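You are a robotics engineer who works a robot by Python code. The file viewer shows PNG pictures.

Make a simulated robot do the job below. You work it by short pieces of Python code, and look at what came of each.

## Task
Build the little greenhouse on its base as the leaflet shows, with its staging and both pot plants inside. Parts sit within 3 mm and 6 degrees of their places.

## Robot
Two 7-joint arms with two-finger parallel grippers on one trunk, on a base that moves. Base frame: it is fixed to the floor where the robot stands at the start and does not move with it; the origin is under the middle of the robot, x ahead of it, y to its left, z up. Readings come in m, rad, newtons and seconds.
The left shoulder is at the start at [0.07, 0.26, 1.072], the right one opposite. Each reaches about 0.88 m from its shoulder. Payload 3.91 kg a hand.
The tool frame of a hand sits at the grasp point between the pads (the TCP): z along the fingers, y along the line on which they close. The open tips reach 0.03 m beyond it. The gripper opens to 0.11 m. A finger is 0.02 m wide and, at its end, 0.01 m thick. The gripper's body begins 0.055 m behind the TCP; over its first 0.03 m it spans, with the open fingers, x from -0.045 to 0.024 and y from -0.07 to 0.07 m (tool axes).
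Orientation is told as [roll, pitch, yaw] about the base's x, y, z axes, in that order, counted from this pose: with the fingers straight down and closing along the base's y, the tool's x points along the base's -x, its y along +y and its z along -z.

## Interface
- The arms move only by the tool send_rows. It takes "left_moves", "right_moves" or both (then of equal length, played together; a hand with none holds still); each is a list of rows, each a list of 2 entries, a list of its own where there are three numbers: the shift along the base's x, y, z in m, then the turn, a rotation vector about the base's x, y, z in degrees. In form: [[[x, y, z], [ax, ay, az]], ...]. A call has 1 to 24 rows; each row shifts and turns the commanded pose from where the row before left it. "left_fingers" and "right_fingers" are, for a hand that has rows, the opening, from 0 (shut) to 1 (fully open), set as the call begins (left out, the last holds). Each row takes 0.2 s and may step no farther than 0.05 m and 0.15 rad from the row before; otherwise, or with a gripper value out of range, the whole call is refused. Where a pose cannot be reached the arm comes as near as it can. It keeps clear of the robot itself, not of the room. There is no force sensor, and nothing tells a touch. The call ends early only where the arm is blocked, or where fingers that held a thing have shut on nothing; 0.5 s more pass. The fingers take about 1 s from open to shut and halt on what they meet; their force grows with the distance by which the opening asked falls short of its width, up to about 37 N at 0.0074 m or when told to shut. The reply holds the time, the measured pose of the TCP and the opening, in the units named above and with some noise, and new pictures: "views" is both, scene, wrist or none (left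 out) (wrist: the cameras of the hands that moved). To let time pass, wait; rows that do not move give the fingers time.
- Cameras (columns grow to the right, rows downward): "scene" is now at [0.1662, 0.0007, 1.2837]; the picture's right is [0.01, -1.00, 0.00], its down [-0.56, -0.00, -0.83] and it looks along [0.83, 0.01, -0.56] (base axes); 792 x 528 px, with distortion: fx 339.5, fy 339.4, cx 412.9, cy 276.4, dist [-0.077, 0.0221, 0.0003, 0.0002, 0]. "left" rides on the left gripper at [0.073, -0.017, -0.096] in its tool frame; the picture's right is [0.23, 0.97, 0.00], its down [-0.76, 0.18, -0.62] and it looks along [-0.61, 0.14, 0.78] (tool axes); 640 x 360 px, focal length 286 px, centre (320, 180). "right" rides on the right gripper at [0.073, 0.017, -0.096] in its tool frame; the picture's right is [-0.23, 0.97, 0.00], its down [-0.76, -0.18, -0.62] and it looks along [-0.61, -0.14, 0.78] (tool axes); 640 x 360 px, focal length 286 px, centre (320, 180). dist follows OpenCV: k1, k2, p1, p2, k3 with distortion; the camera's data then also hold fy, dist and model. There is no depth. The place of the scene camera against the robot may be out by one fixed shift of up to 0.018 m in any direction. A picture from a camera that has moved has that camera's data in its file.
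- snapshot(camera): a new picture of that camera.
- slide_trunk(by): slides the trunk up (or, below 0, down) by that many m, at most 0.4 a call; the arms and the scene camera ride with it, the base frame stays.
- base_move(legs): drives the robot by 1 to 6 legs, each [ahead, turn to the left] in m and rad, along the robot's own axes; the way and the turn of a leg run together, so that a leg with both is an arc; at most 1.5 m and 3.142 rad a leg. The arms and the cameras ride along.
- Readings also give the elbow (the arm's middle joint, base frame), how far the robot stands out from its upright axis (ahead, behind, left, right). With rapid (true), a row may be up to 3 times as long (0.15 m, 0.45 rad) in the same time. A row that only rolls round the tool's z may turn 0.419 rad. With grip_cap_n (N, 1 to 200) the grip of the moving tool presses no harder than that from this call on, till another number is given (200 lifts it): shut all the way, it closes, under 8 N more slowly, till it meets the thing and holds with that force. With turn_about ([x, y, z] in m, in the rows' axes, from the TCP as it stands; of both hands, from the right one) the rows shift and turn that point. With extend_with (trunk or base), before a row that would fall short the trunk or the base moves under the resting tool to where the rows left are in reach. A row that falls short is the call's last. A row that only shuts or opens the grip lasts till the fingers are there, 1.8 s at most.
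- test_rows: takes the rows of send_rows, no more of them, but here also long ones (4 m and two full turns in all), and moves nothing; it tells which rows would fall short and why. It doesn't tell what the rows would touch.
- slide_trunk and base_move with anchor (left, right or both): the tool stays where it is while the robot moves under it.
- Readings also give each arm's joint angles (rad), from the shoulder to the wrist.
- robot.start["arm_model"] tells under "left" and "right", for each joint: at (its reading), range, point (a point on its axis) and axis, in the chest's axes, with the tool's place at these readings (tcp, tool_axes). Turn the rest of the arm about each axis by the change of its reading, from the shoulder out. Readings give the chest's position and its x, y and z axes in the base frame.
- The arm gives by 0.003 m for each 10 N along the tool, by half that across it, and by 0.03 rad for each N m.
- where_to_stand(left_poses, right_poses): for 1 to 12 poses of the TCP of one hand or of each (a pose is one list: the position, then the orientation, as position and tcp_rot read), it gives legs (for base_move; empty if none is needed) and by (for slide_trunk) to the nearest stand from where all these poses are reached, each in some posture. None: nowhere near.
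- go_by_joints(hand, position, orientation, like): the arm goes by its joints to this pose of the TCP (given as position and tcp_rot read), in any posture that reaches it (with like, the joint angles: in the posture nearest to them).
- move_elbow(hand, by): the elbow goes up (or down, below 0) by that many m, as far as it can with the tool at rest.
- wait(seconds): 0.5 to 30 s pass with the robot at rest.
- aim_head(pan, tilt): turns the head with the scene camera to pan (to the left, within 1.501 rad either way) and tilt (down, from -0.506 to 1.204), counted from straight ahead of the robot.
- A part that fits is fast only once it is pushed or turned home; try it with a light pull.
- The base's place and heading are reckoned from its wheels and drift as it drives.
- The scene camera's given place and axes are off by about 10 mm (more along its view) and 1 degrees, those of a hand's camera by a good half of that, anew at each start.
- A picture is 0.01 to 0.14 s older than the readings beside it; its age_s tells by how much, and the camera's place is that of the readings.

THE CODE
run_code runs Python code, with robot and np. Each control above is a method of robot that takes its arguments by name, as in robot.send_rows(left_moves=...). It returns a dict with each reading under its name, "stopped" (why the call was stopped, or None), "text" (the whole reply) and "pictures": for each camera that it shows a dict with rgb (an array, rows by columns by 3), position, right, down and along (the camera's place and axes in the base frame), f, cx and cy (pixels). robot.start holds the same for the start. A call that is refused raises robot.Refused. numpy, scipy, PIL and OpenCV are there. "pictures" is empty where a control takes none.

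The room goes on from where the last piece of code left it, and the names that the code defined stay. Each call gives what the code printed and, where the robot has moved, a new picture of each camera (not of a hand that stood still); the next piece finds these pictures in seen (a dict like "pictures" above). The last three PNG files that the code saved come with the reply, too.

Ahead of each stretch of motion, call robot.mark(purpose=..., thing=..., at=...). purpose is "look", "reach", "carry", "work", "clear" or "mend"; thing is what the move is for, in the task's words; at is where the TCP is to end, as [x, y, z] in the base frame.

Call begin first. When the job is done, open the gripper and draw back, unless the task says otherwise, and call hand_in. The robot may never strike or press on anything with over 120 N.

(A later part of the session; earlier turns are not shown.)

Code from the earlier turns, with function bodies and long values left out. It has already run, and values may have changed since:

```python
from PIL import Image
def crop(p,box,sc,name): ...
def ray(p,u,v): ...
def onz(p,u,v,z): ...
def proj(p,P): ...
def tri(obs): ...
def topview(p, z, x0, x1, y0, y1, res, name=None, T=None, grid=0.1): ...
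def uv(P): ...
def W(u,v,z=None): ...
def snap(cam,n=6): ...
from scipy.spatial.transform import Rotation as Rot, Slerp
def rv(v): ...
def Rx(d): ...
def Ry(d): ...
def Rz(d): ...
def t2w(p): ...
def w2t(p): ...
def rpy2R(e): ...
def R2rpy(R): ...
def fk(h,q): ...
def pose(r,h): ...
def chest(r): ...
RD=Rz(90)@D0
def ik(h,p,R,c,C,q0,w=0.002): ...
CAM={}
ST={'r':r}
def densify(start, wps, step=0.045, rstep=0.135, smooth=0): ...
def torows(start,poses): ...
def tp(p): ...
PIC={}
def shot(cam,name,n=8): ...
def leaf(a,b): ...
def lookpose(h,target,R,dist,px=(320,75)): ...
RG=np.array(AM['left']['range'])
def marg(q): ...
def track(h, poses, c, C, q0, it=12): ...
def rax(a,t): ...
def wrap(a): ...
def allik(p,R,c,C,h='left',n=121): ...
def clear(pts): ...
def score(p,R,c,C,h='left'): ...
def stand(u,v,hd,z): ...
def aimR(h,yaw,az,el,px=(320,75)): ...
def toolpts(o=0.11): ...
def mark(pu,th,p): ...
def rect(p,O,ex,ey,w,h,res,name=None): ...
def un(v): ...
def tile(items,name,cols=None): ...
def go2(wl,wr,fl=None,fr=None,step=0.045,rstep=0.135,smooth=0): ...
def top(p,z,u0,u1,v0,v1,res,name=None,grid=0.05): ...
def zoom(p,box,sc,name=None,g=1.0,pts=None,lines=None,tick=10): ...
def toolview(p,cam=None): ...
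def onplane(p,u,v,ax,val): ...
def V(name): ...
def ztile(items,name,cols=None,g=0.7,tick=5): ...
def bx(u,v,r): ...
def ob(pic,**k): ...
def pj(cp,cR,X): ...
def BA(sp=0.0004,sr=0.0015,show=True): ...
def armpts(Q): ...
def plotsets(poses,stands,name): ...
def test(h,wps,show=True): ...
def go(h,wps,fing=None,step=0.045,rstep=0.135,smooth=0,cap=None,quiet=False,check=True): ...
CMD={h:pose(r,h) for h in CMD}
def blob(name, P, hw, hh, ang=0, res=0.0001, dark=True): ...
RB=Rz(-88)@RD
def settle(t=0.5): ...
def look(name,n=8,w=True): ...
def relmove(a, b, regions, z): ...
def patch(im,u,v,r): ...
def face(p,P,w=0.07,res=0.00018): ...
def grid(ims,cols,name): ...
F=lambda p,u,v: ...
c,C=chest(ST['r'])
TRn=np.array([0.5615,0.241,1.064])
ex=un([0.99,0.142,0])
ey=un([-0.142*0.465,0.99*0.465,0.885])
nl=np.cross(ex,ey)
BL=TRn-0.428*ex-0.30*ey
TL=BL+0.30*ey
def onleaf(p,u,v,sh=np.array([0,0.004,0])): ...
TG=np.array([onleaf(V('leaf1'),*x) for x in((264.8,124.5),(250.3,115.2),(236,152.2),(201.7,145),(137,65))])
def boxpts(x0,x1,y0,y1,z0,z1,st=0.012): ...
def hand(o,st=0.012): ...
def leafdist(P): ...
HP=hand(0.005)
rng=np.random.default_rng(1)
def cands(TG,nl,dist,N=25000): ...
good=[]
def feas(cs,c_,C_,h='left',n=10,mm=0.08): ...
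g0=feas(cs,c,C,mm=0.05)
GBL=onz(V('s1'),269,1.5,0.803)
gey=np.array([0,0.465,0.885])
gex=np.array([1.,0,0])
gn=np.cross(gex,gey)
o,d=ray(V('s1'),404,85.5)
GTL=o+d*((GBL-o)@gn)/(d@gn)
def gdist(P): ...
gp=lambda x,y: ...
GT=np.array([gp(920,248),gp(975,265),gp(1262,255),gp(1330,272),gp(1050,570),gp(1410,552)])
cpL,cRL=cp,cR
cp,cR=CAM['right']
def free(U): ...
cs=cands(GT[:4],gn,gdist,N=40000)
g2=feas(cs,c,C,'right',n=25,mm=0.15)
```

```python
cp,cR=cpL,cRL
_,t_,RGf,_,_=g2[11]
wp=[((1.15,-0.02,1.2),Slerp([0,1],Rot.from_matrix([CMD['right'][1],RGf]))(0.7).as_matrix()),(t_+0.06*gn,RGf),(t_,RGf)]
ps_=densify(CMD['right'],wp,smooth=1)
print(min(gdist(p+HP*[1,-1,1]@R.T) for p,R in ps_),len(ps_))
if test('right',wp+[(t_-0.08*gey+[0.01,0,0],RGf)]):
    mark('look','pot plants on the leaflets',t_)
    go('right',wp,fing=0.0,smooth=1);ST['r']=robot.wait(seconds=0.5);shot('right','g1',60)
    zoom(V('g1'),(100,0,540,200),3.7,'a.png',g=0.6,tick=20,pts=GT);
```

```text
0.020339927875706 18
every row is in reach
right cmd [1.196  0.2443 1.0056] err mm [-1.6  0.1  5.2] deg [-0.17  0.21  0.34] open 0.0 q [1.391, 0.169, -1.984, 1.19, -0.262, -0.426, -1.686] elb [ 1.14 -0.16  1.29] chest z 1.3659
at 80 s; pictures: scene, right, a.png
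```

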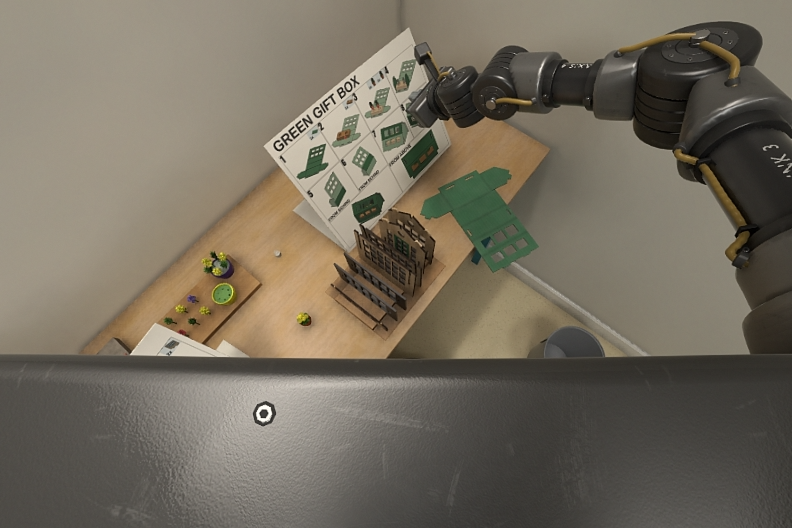

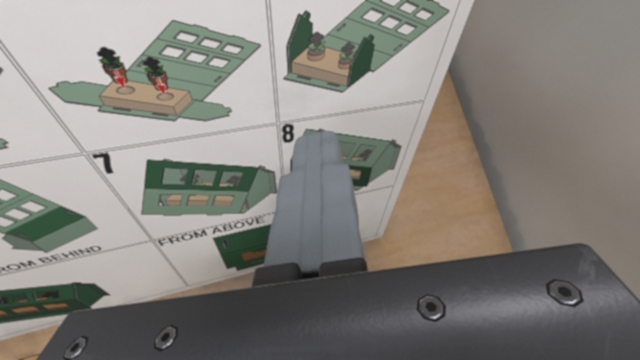

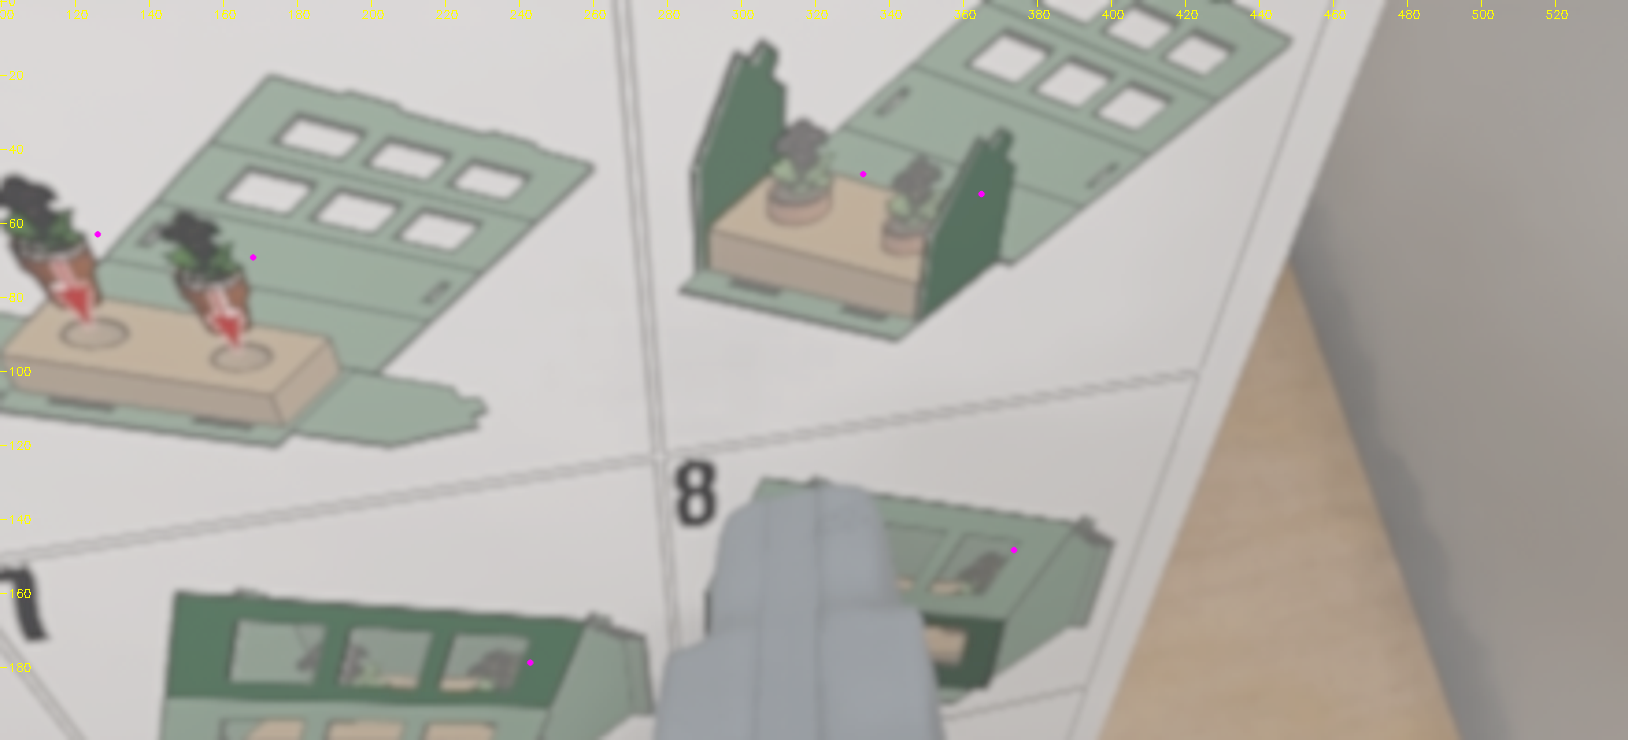

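```python
def avg(cam,n): return np.mean([robot.snapshot(camera=cam)['pictures'][cam]['rgb'].astype(float) for i in range(n)],0)
A=avg('right',150);p=V('g1');ims=[]
for u_,v_ in((113,65),(157,74),(316,45),(345,55),(190,180),(232,180)):
    o,d=ray(p,u_,v_);P=o+d*((GBL-o)@gn)/(d@gn);ims.append((255*(rect(p,P-0.012*gex-0.012*gey,gex,gey,0.024,0.024,0.00006)/255.)**0.7).astype('u1'))
for t_ in TG[[0,2]]: ims.append((255*(rect(V('leaf1'),t_+[0,0.004,0]-0.012*ex-0.018*ey,ex,ey,0.024,0.024,0.00006)/255.)**0.6).astype('u1'))
grid(ims,4,'a.png')
for n,(u_,v_,r_) in dict(s3L=(105,53.5,2.5),s3R=(150.5,62.5,2.5),s4L=(316.5,38,2.5),s4R=(347.5,47.5,2.2),s7R=(233.5,180,2.2),s8R=(366,153,2),paper=(200,135,3)).items(): print(n,patch(A,u_,v_,r_))
```

```text
s3L (array([39.6, 38.6, 40.1]), array([1.5, 0.7, 1.1]))
s3R (array([39.6, 39.5, 39.6]), array([1.1, 0.9, 0.8]))
s4L (array([77.4, 74.7, 74.2]), array([1.3, 1. , 1. ]))
s4R (array([75.9, 74.5, 72.1]), array([1.1, 1.1, 0.8]))
s7R (array([72.1, 70.8, 67.1]), array([2. , 1.9, 1.6]))
s8R (array([64.8, 63.6, 59.6]), array([1. , 1.2, 0.8]))
paper (array([168. , 164. , 162.4]), array([8.7, 8.7, 8.8]))
at 80 s; pictures: a.png
```

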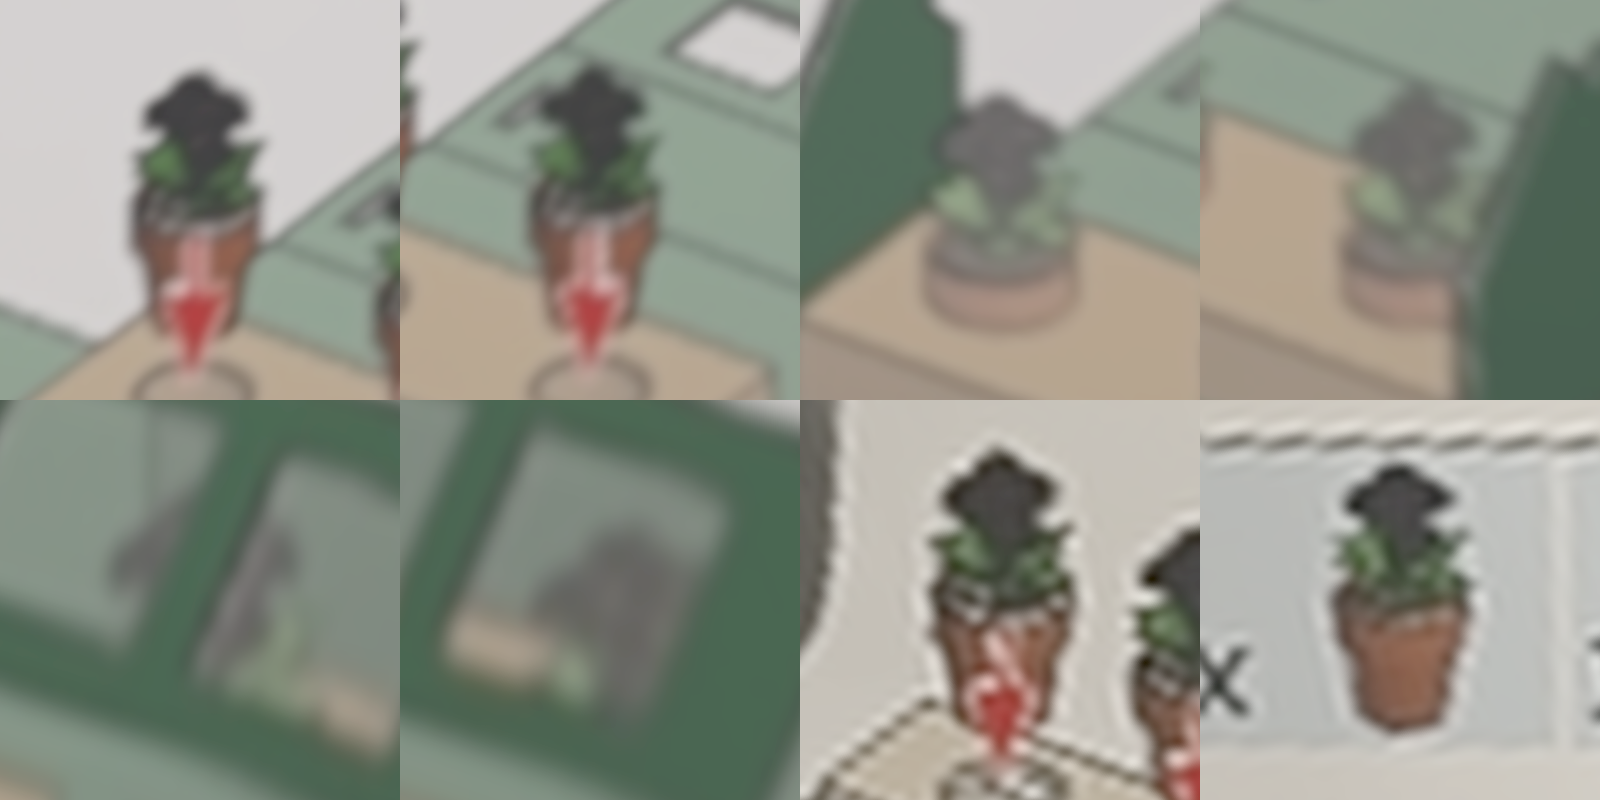

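```python
def ongift(p,u,v):
    o,d=ray(p,u,v);return o+d*((GBL-o)@gn)/(d@gn)
G7=np.array([ongift(V('g1'),*x) for x in((183,178),(196,178),(233.5,180))]);G8=ongift(V('g1'),366,153);print(G7,G8)
cp,cR=CAM['right'];HP=hand(0.0)*[1,-1,1]
def local(TG,R0,N=6000):
    out=[];T_=TG.mean(0)
    for i in range(N):
        R=rv(rng.normal(0,0.3,3))@R0
        px=np.array([rng.uniform(60,580),rng.uniform(30,200)]);d=R@cR@un([(px[0]-320)/286,(px[1]-180)/286,1])
        if -d@gn<0.7: continue
        for D in np.arange(0.1,0.16,0.005):
            t_=T_-D*d-R@cp
            if not free(pj(t_+R@cp,R@cR,TG)).all(): continue
            if gdist(t_+HP@R.T)>0.013:
                U=pj(t_+R@cp,R@cR,np.array([T_,T_+0.001*gex,T_+0.001*gey]));out.append((np.sqrt(abs(np.linalg.det(U[1:]-U[0]))),t_,R,D));break
    out.sort(key=lambda x:-x[0]);return out
cs=local(G7,RGf,20000)
cs=[x for x in cs if not(((x[1]+HP@x[2].T)[:,0]<1.0)&((x[1]+HP@x[2].T)[:,2]<1.02)).any()]
g3=feas(cs,c,C,'right',n=10,mm=0.15)
for x in g3: print(np.degrees(Rot.from_matrix(x[2]@RGf.T).magnitude()).round(),pj(x[1]+x[2]@cp,x[2]@cR,np.r_[G7,[G8]]).round().tolist(),test('right',[x[1:3]],False))
cp,cR=cpL,cRL
```

```text
[[1.1292 0.2733 0.9337]
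 [1.1363 0.2722 0.9318]
 [1.158  0.2681 0.9239]] [1.2558 0.2684 0.9245]
0 4.13 0.10500000000000001 [1.1619 0.1973 0.8961] z [ 0.43  0.25 -0.87] x [0.49 0.75 0.46] 0.36 [ 0.94 -0.04 -1.13  0.82 -0.66 -1.01 -1.78]
1 3.92 0.11000000000000001 [1.1764 0.2009 0.9017] z [ 0.56  0.37 -0.74] x [0.29 0.75 0.59] 0.44 [ 0.94  0.04 -1.36  0.98 -0.37 -1.   -1.92]
2 3.91 0.10500000000000001 [1.1769 0.2021 0.908 ] z [ 0.54  0.36 -0.76] x [0.12 0.86 0.49] 0.44 [ 0.95  0.04 -1.32  0.97 -0.44 -1.   -2.12]
3 3.89 0.11000000000000001 [1.1735 0.1985 0.9032] z [ 0.43  0.38 -0.82] x [0.22 0.84 0.5 ] 0.45 [ 0.95  0.05 -1.25  0.95 -0.59 -0.9  -1.98]
4 3.87 0.12000000000000002 [1.213  0.2196 0.9321] z [0.61 0.78 0.13] x [-0.64  0.39  0.67] 0.18 [ 0.61 -0.22 -0.42  0.41  0.29  0.62  2.52]
5 3.87 0.11500000000000002 [1.1954 0.2046 0.9219] z [ 0.7   0.54 -0.48] x [-0.18  0.78  0.6 ] 0.51 [ 0.96  0.1  -1.71  1.05  0.22 -0.95 -2.42]
6 3.86 0.11500000000000002 [1.1883 0.2033 0.9082] z [ 0.57  0.54 -0.62] x [-0.03  0.77  0.64] 0.54 [ 0.94  0.14 -1.53  1.07 -0.07 -0.86 -2.23]
7 3.83 0.10500000000000001 [1.1897 0.2081 0.9164] z [ 0.58  0.41 -0.7 ] x [-0.06  0.88  0.46] 0.46 [ 0.95  0.06 -1.39  0.99 -0.29 -0.98 -2.35]
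8 3.81 0.1 [1.1627 0.204  0.9035] z [ 0.56  0.24 -0.79] x [0.35 0.8  0.49] 0.35 [ 0.89 -0.05 -1.18  0.89 -0.37 -1.15 -2.09]
9 3.8 0.10500000000000001 [1.1685 0.197  0.9117] z [ 0.47  0.25 -0.85] x [0.22 0.9  0.38] 0.37 [ 0.94 -0.03 -1.12  0.87 -0.66 -1.07 -2.1 ]
45.0 [[16.0, 108.0], [42.0, 89.0], [124.0, 43.0], [344.0, -265.0]] True
34.0 [[17.0, 96.0], [49.0, 84.0], [137.0, 58.0], [350.0, -117.0]] True
28.0 [[39.0, 48.0], [75.0, 42.0], [167.0, 32.0], [398.0, -86.0]] True
30.0 [[33.0, 51.0], [65.0, 42.0], [155.0, 25.0], [405.0, -142.0]] True
right hand would fall short: row 1 (row 1: joint 3 at its end (1 is at the shoulder); short by 0.004 m and 0.052 rad; another posture of the arm reaches the last pose; with extend_with the robot looks for a place from which the rows are in reach)
50.0 [[15.0, 19.0], [51.0, 39.0], [132.0, 91.0], [308.0, 131.0]] False
26.0 [[17.0, 31.0], [56.0, 36.0], [148.0, 54.0], [343.0, 21.0]] True
19.0 [[30.0, 30.0], [66.0, 31.0], [158.0, 38.0], [377.0, -29.0]] True
25.0 [[32.0, 43.0], [71.0, 43.0], [166.0, 48.0], [389.0, -16.0]] True
40.0 [[59.0, 92.0], [88.0, 78.0], [170.0, 45.0], [376.0, -157.0]] True
35.0 [[47.0, 44.0], [80.0, 34.0], [169.0, 15.0], [415.0, -145.0]] True
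at 80 s; pictures: scene
```

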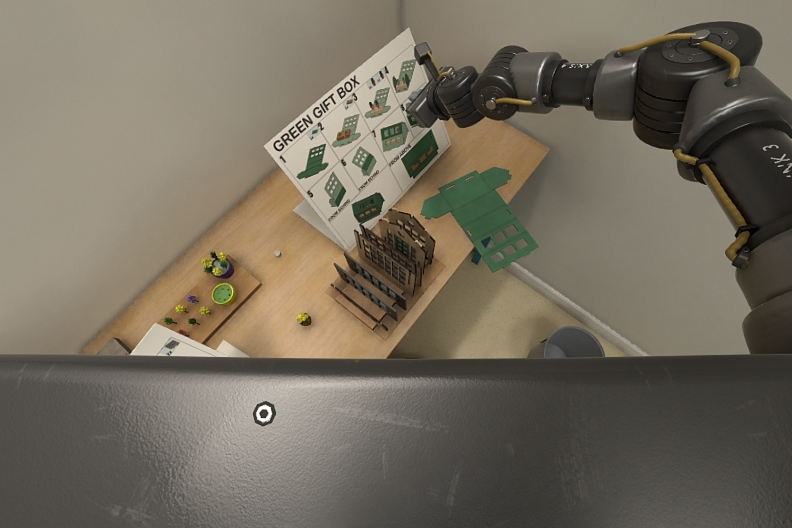

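```python
_,t_,R_,_,_=g3[6]
wp=[((t_+CMD['right'][0])/2+0.008*gn,Slerp([0,1],Rot.from_matrix([RGf,R_]))(0.5).as_matrix()),(t_,R_)]
print(min(gdist(p+HP@R.T) for p,R in densify(CMD['right'],wp,0.01)))
mark('look','pot plants on the leaflets',t_)
go('right',wp,step=0.03);ST['r']=robot.wait(seconds=0.5);shot('right','g2',10)
A=avg('right',200);PIC['g2']['rgb']=np.clip(A+0.5,0,255).astype('u1');A2=A
zoom(V('g2'),(0,0,220,110),7,'a.png',g=0.7,tick=10)
sub=A[0:110,0:220];g=sub.mean(2,keepdims=True)
Image.fromarray(np.clip((g-40)*3+(sub/[1.019,0.995,0.986]-g)*12,0,255).astype('u1')).resize((1540,770),Image.BICUBIC).save('b.png')
```

```text
0.013101436799858562
right cmd [1.1883 0.2033 0.9082] err mm [ 1.3 -1.1  1.4] deg [0.02 0.41 0.21] open 0.0 q [1.19, 0.07, -2.002, 1.063, -0.286, -0.782, -1.587] elb [ 1.1  -0.14  1.22] chest z 1.3669
at 82 s; pictures: scene, right, a.png, b.png
```

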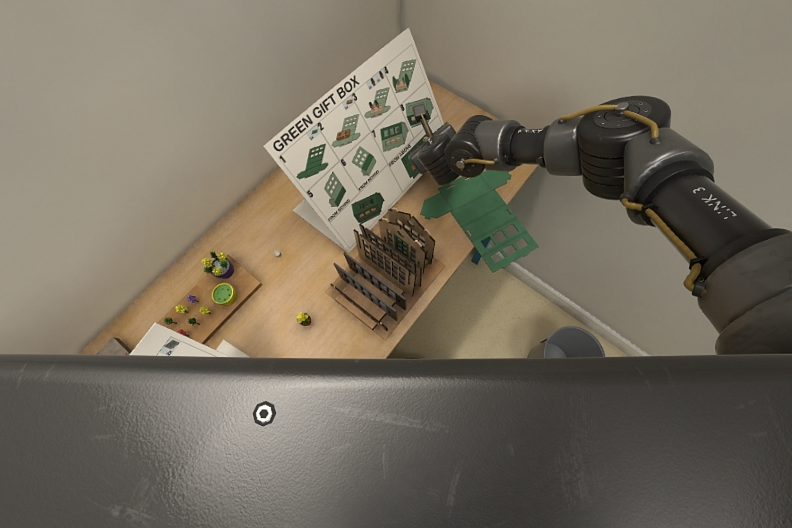

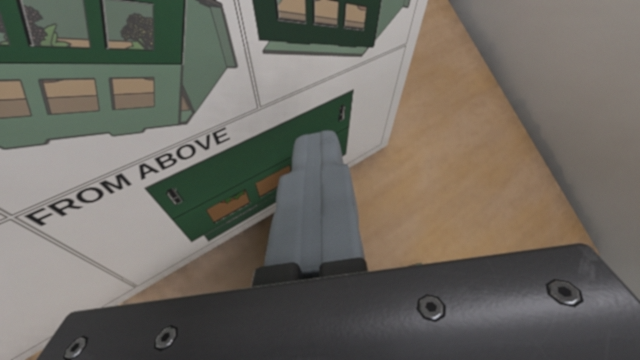

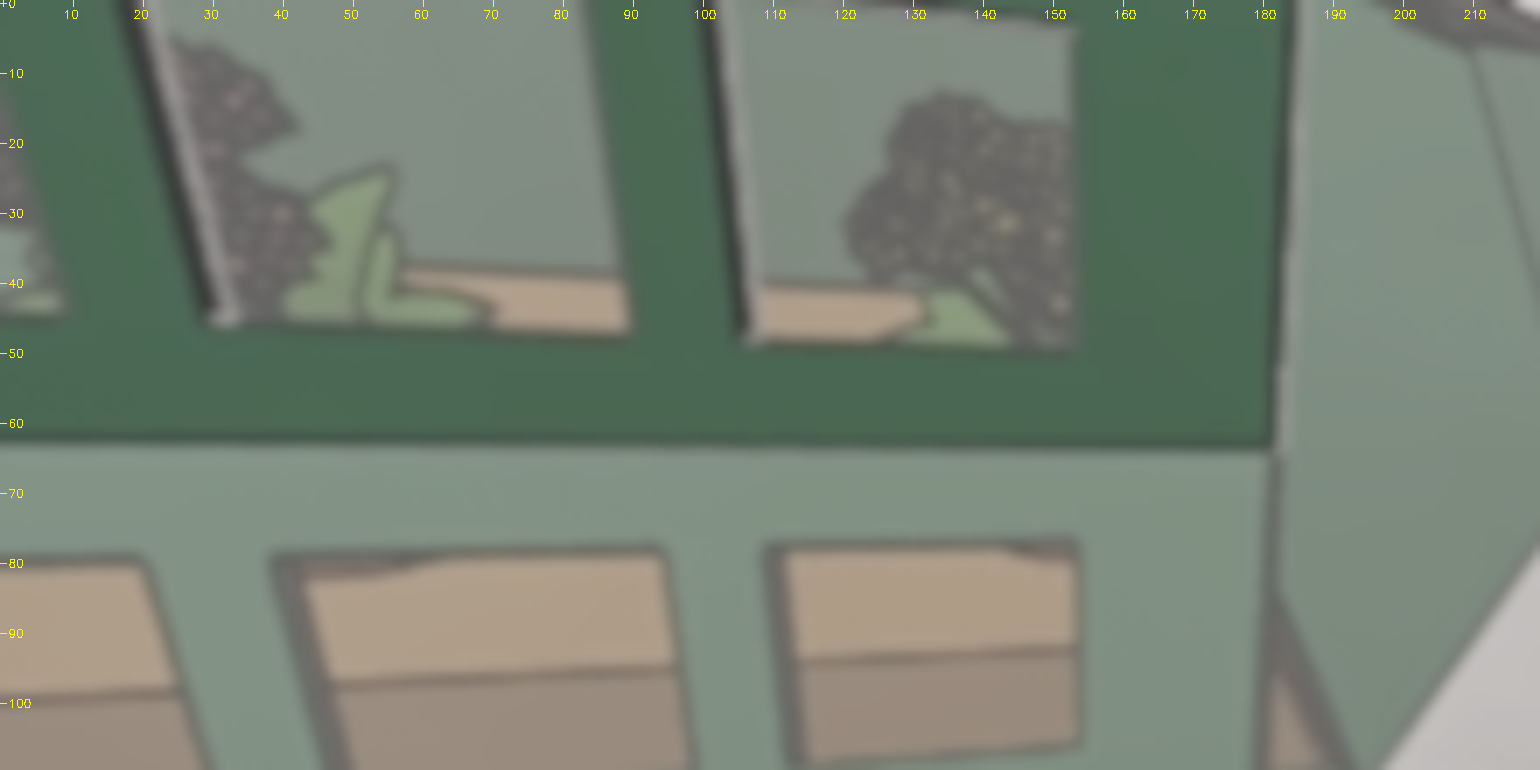

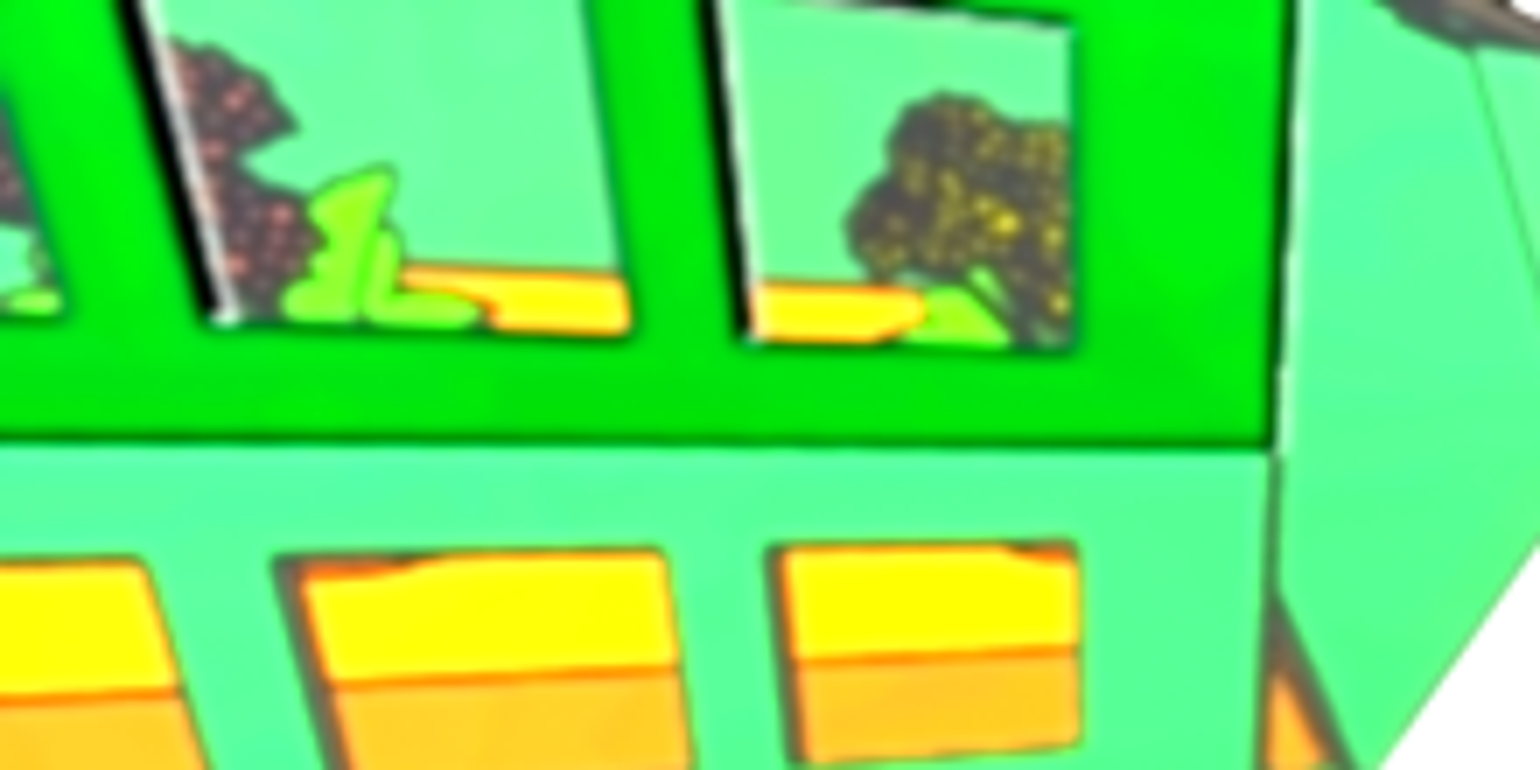

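```python
Y_,X_=np.mgrid[:360,:640]
for n,cs_ in dict(left=[(32,13.5,4.2),(38.5,32,3.5),(34.5,36,3)],right=[(140,28,7),(147,30,4)]).items():
    m=np.zeros((360,640),bool)
    for u_,v_,r_ in cs_: m|=(X_-u_)**2+(Y_-v_)**2<=r_*r_
    P=A2[m];lo=P[P.sum(1)<=np.percentile(P.sum(1),15)].mean(0);hi=P[P.sum(1)>=np.percentile(P.sum(1),85)].mean(0);print(n,lo,hi,(hi-lo)/(hi-lo)[0])
print('green new',patch(A2,100,55,3)[0],'faded',patch(A2,100,70,3)[0],'cork faded',patch(A2,70,88,3)[0],'paper',patch(A2,60,170,3)[0])
for n,(u_,v_,r_) in dict(pink=(542,42,4),red=(510,116,3),yellow=(123,92,4),purple=(480,106,4)).items(): print(n,patch(PIC['up1']['rgb'].astype(float),u_,v_,r_)[0])
```

```text
left [71.0169 68.2319 67.6772] [88.7617 83.1989 82.1544] [1.     0.8435 0.8159]
right [70.1406 68.5524 66.2022] [86.2906 84.1819 75.9413] [1.     0.9678 0.603 ]
green new [44.3 70.  51.7] faded [ 97.6 115.6 100.1] cork faded [149.6 128.4 104.8] paper [172.2 167.1 164.9]
pink [167.4 115.3 107.3]
red [124.1  45.4  48. ]
yellow [149.6 137.3  39.8]
purple [ 80.9  67.9 123.1]
at 82 s; pictures: none, as the robot has not moved
```

```python
HP=hand(0.005);cp,cR=CAM['left']
def free(U): return (U[:,0]>20)&(U[:,0]<620)&(U[:,1]>22)&(U[:,1]<160+0.157*U[:,0])&~((np.abs(U[:,0]-324)<58)&(U[:,1]>98))
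out=[];T_=TG[:4].mean(0)
for i in range(25000):
    R=rv(rng.normal(0,0.25,3))@g0[6][2]
    px=np.array([rng.uniform(60,580),rng.uniform(30,200)]);d=R@cR@un([(px[0]-320)/286,(px[1]-180)/286,1])
    if -d@nl<0.6: continue
    for D in np.arange(0.1,0.18,0.01):
        t_=T_-D*d-R@cp
        if np.linalg.norm(t_-0.19*R[:,2]-(c+C@[0.07,0.26,0]))<0.32: break
        if not free(pj(t_+R@cp,R@cR,TG[:4])).all(): continue
        if leafdist(t_+HP@R.T)>0.02:
            U=pj(t_+R@cp,R@cR,np.array([T_,T_+0.001*ex,T_+0.001*ey]));out.append((np.sqrt(abs(np.linalg.det(U[1:]-U[0]))),t_,R,D));break
out.sort(key=lambda x:-x[0]);g4=feas(out,c,C,n=12,mm=0.05)
for x in g4:
    wp=[((0.2,0.38,1.1),CMD['left'][1]),(x[1]+[-0.07,0.04,0.03],x[2]),x[1:3]]
    print(round(min(leafdist(p+HP@R.T) for p,R in densify(CMD['left'],wp,0.01,0.05)),3),test('left',wp,False))
```

```text
0 2.43 0.14999999999999997 [0.4438 0.2146 1.1162] z [ 0.89  0.15 -0.43] x [-0.08 -0.88 -0.48] 0.1 [ 1.11  2.44 -2.47  2.38  0.22  0.56  1.62]
1 2.23 0.15999999999999998 [0.438  0.2328 1.1186] z [ 0.9   0.23 -0.38] x [ 0.19 -0.97 -0.15] 0.07 [ 1.2   2.49 -2.47  2.34  0.22  0.58  2.08]
2 2.21 0.15999999999999998 [0.4451 0.2197 1.1171] z [ 0.91  0.19 -0.36] x [ 0.14 -0.98 -0.16] 0.06 [ 1.2   2.47 -2.5   2.35  0.22  0.61  2.02]
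3 2.21 0.15999999999999998 [0.4439 0.212  1.1203] z [ 0.89  0.1  -0.44] x [-0.08 -0.92 -0.38] 0.13 [ 1.05  2.41 -2.43  2.38  0.22  0.59  1.72]
4 2.19 0.15999999999999998 [0.4556 0.2291 1.1128] z [ 0.9   0.17 -0.4 ] x [ 0.18 -0.98 -0.01] 0.11 [ 1.22  2.46 -2.44  2.37  0.15  0.53  2.21]
5 2.18 0.16999999999999998 [0.4166 0.2494 1.1262] z [ 0.82  0.37 -0.43] x [ 0.35 -0.93 -0.13] 0.05 [ 1.12  2.51 -2.49  2.37  0.37  0.47  2.19]
6 2.18 0.15999999999999998 [0.436  0.2214 1.1201] z [ 0.89  0.15 -0.43] x [-0.   -0.94 -0.34] 0.12 [ 1.1   2.45 -2.44  2.35  0.22  0.6   1.81]
7 2.18 0.15999999999999998 [0.4541 0.2206 1.1143] z [ 0.92  0.13 -0.38] x [ 0.11 -0.99 -0.07] 0.12 [ 1.2   2.45 -2.45  2.35  0.15  0.59  2.11]
8 2.15 0.15999999999999998 [0.4452 0.1668 1.1093] z [ 0.93 -0.02 -0.36] x [-0.22 -0.81 -0.54] 0.06 [ 1.19  2.47 -2.5   2.34  0.    0.72  1.36]
9 2.15 0.15999999999999998 [0.4392 0.2144 1.1198] z [ 0.88  0.09 -0.46] x [-0.12 -0.9  -0.41] 0.14 [ 1.03  2.4  -2.41  2.37  0.22  0.58  1.68]
10 2.14 0.15999999999999998 [0.4649 0.2351 1.1083] z [ 0.88  0.1  -0.46] x [ 0.16 -0.98  0.09] 0.14 [ 1.2   2.41 -2.36  2.38  0.07  0.49  2.32]
11 2.14 0.15999999999999998 [0.4357 0.2402 1.1118] z [ 0.86  0.28 -0.43] x [ 0.3  -0.95 -0.04] 0.06 [ 1.17  2.46 -2.5   2.36  0.29  0.49  2.22]
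0.022 True
0.023 True
0.022 True
0.028 True
0.02 True
0.034 True
0.025 True
0.02 True
0.024 True
0.028 True
0.02 True
0.021 True
at 82 s; pictures: scene
```

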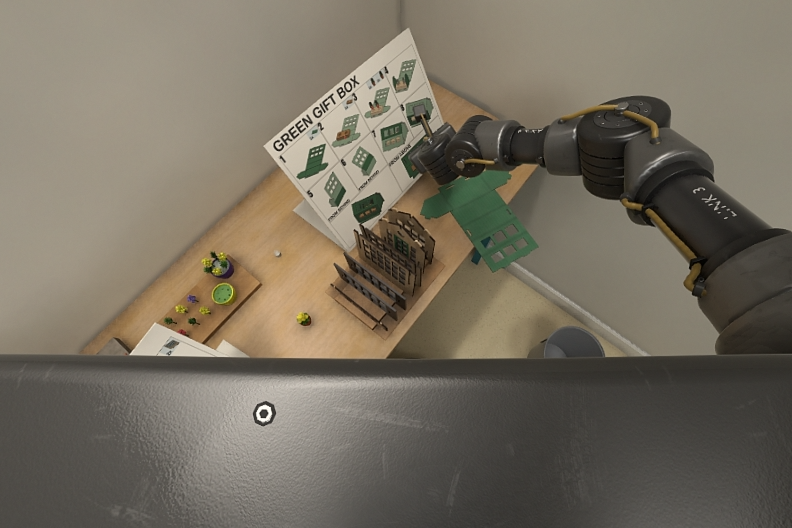

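```python
x=g4[0];wl=[((0.2,0.38,1.1),Slerp([0,1],Rot.from_matrix([CMD['left'][1],x[2]]))(0.3).as_matrix()),(x[1]+[-0.08,0.05,0.04],x[2]),x[1:3]]
print(min(leafdist(p+HP@R.T) for p,R in densify(CMD['left'],densify(CMD['left'],wl,smooth=1),0.01,0.05)))
RPARK=Rz(-110)@RD
wr=[(CMD['right'][0]+0.06*gn+[0,0,0.03],CMD['right'][1]),((1.17,-0.22,1.15),RPARK)]
assert test('left',wl) and test('right',wr)
mark('look','pot plants on the leaflet',x[1])
q=go2(wl,wr,fl=0.012,smooth=1);assert 'out of reach' not in q['text'];look('leaf3',4)
A3=avg('left',300);PIC['leaf3']['rgb']=np.clip(A3+0.5,0,255).astype('u1')
U=proj(V('leaf3'),TG);print(U)
zoom(V('leaf3'),bx(*U[:4].mean(0),70),8,'a.png',g=0.6);
```

```text
0.022219846065644953
every row is in reach
every row is in reach
left [0.4421 0.2118 1.1167] [-1.6321 -2.7882  0.4605] [1.08, 2.419, -2.48, 2.377, 0.255, 0.567, 1.609]
right [ 1.1689 -0.2198  1.1508] [-1.057  0.172  0.8  ] [2.107, 0.922, -2.15, 2.203, -1.274, 0.171, -2.487]
None []
[[610.3644  42.4864]
 [580.1304  29.2243]
 [516.506   86.9886]
 [460.4867  74.7193]
 [425.5541  -9.8985]]
at 87 s; pictures: scene, right, left, a.png
```

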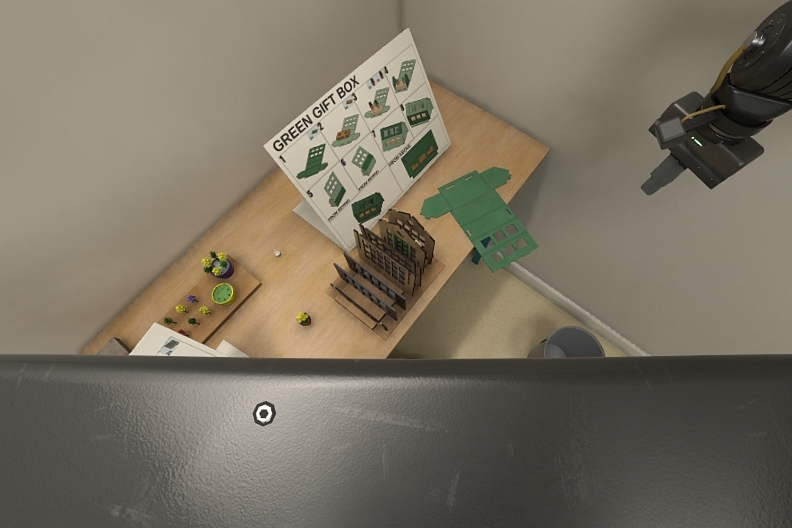

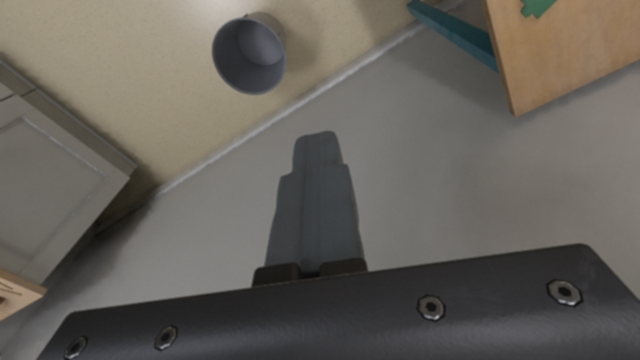

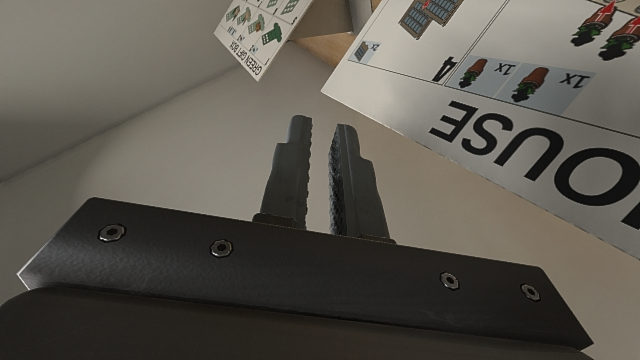

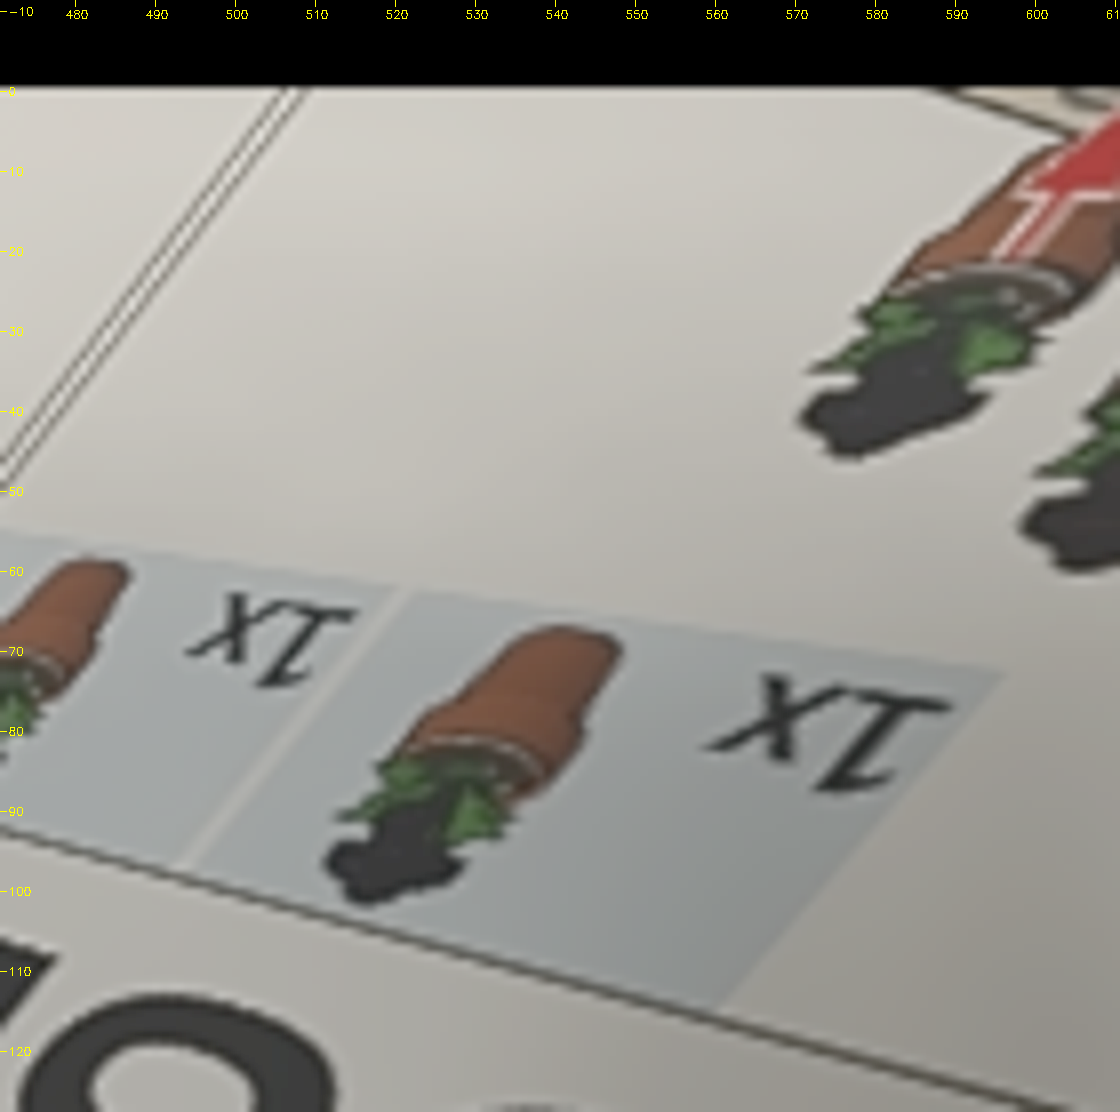

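```python
ims=[]
for box in((565,22,635,66),(455,70,535,106)):
    sub=A3[box[1]:box[3],box[0]:box[2]];g=sub.mean(2,keepdims=True);ink=np.median(sub[g[:,:,0]<30],0);print(ink)
    ims.append(np.array(Image.fromarray(np.clip(100+(g-ink.mean())*14+(sub/(ink/ink.mean())-g)*45,0,255).astype('u1')).resize((sub.shape[1]*14,sub.shape[0]*14),Image.NEAREST)))
grid(ims,1,'a.png')
for n,(u_,v_,r_) in dict(R_head=(582,40,3),L_head=(611,54,3),R_low=(585.5,34.5,1.5),L_low=(615,47.5,1.5)).items(): print(n,patch(A3,u_,v_,r_))
```

```text
[25.36   26.1867 23.2967]
[22.65   24.6167 21.4667]
R_head (array([26.7, 26.3, 26.5]), array([1.8, 1.9, 2.4]))
L_head (array([24.8, 23.7, 23.1]), array([1.3, 1. , 1.1]))
R_low (array([29.9, 29.6, 30.4]), array([1.6, 1.6, 1.8]))
L_low (array([26.1, 25.2, 24.7]), array([0.7, 0.5, 0.5]))
at 87 s; pictures: a.png
```

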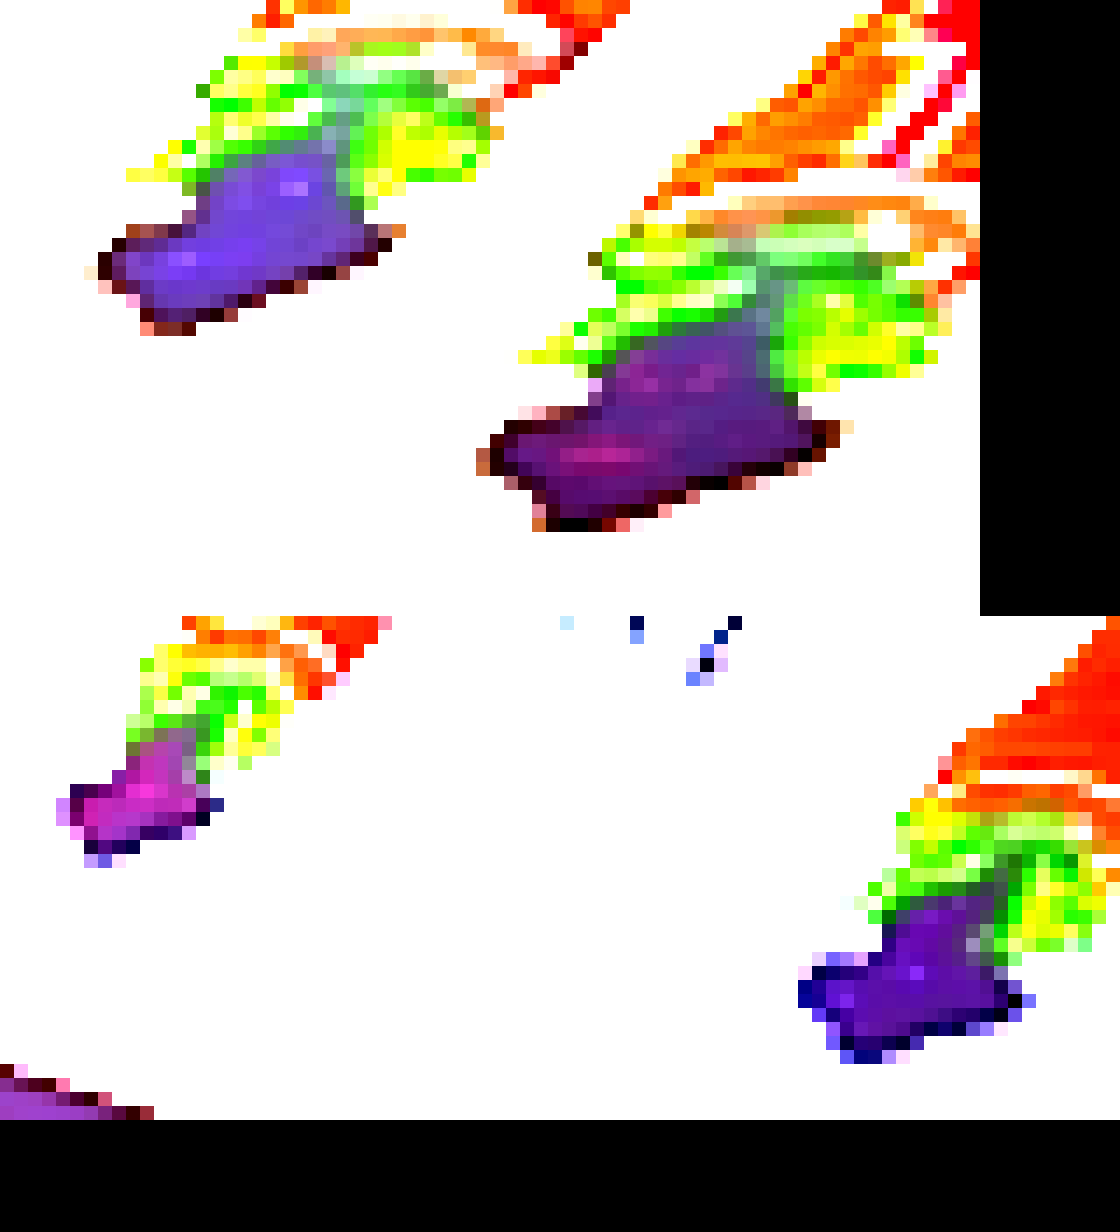

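```python
x=g4[0];wl=[(x[1]+[-0.08,0.06,0.04],x[2]),((0.24,0.39,1.1),Slerp([0,1],Rot.from_matrix([RB,x[2]]))(0.3).as_matrix()),((0.135,0.42,0.935),RB)]
HP=hand(0.045);print(min(leafdist(p+HP@R.T) for p,R in densify(CMD['left'],densify(CMD['left'],wl,smooth=1),0.01,0.05)))
mark('reach','purple pot plant',(0.16,0.415,0.85))
go('left',wl,fing=0.045,smooth=1);look('p2',12)
zoom(V('p2'),(230,0,450,200),6,'a.png',g=0.7);
```

```text
0.01463281874022905
left cmd [0.135 0.42  0.935] err mm [-2.2 -2.5  3.4] deg [ 0.12 -0.17 -0.1 ] open 0.0447 q [0.309, 1.738, -2.086, 1.335, 0.218, 0.393, 0.942] elb [0.26 0.33 1.4 ] chest z 1.3671
at 91 s; pictures: scene, left, a.png
```

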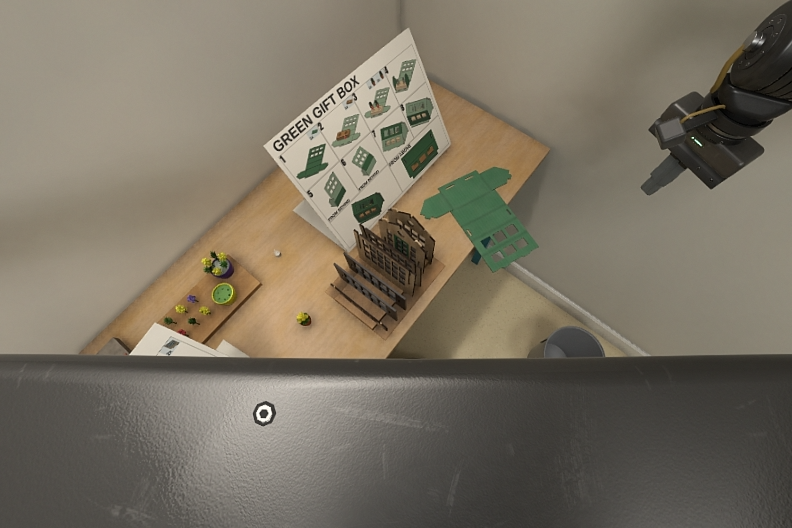

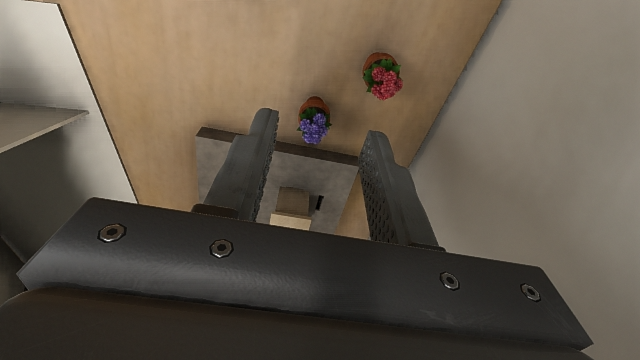

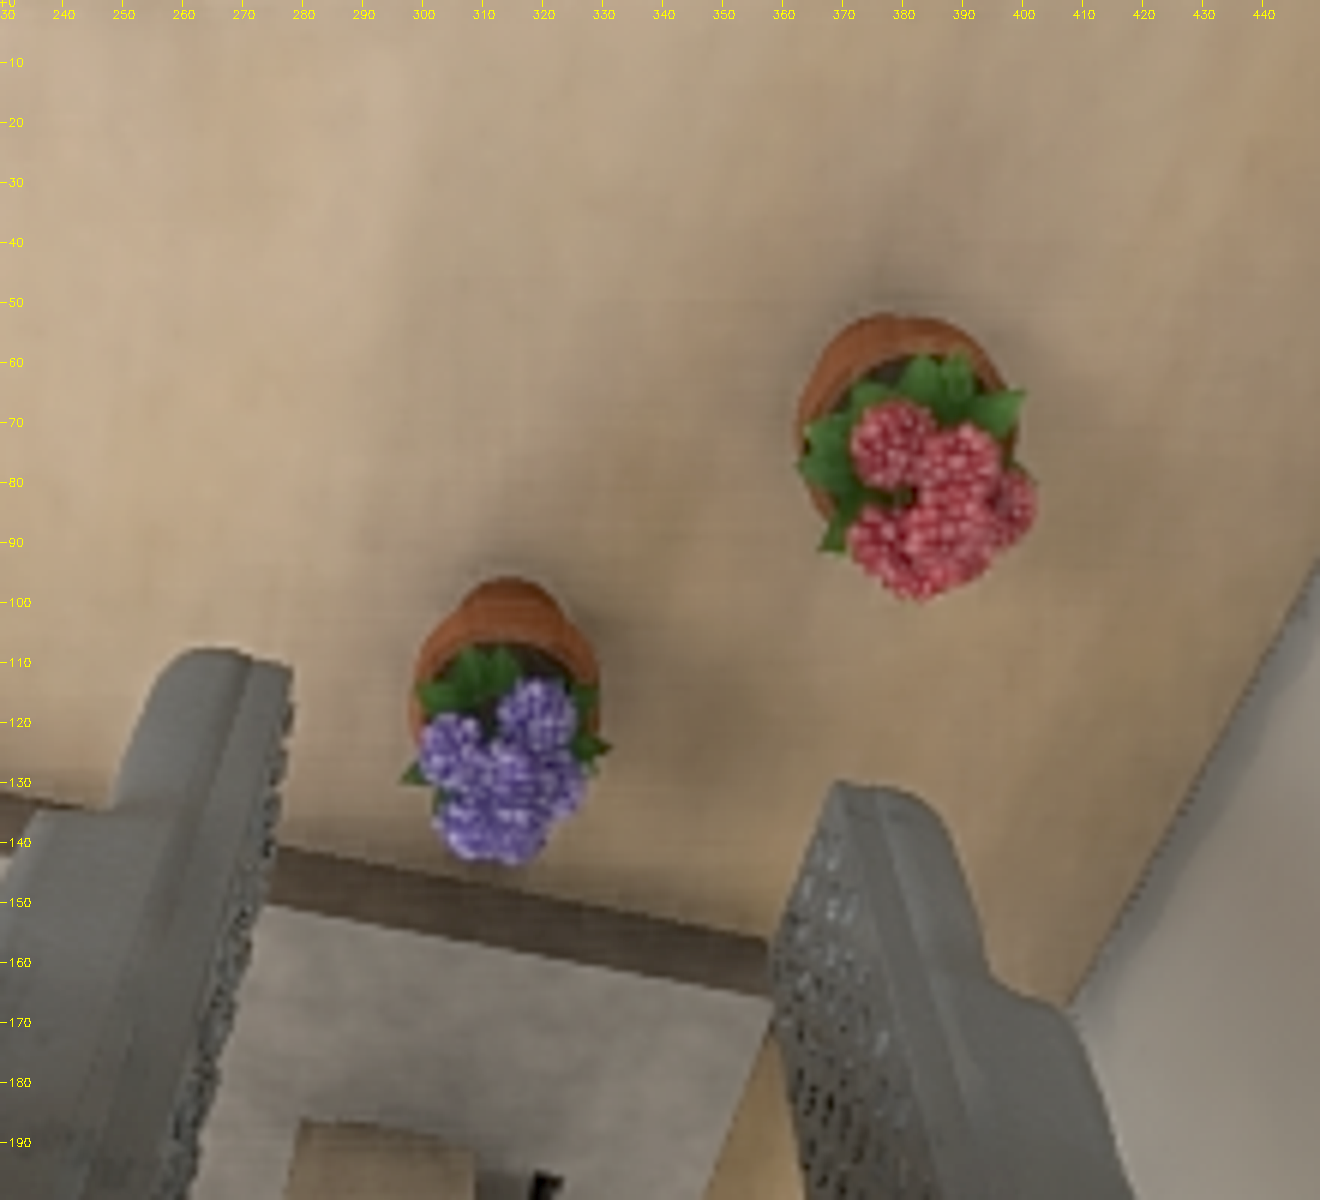

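```python
ztile([(V('p1'),bx(238,19,20),10),(V('p1'),bx(20,88,20),10),(V('p1'),bx(298,180,20),10),(V('p1'),bx(92,160,33),6),(V('p2'),bx(199,132,20),10),(V('p2'),bx(312,205,20),10),(V('p2'),bx(285,205,25),8),(V('p1'),bx(140,178,40),5)],'a.png',4)
zoom(V('b15'),(180,0,470,220),5,'b.png',g=0.7);
```

```text
at 91 s; pictures: a.png, b.png
```

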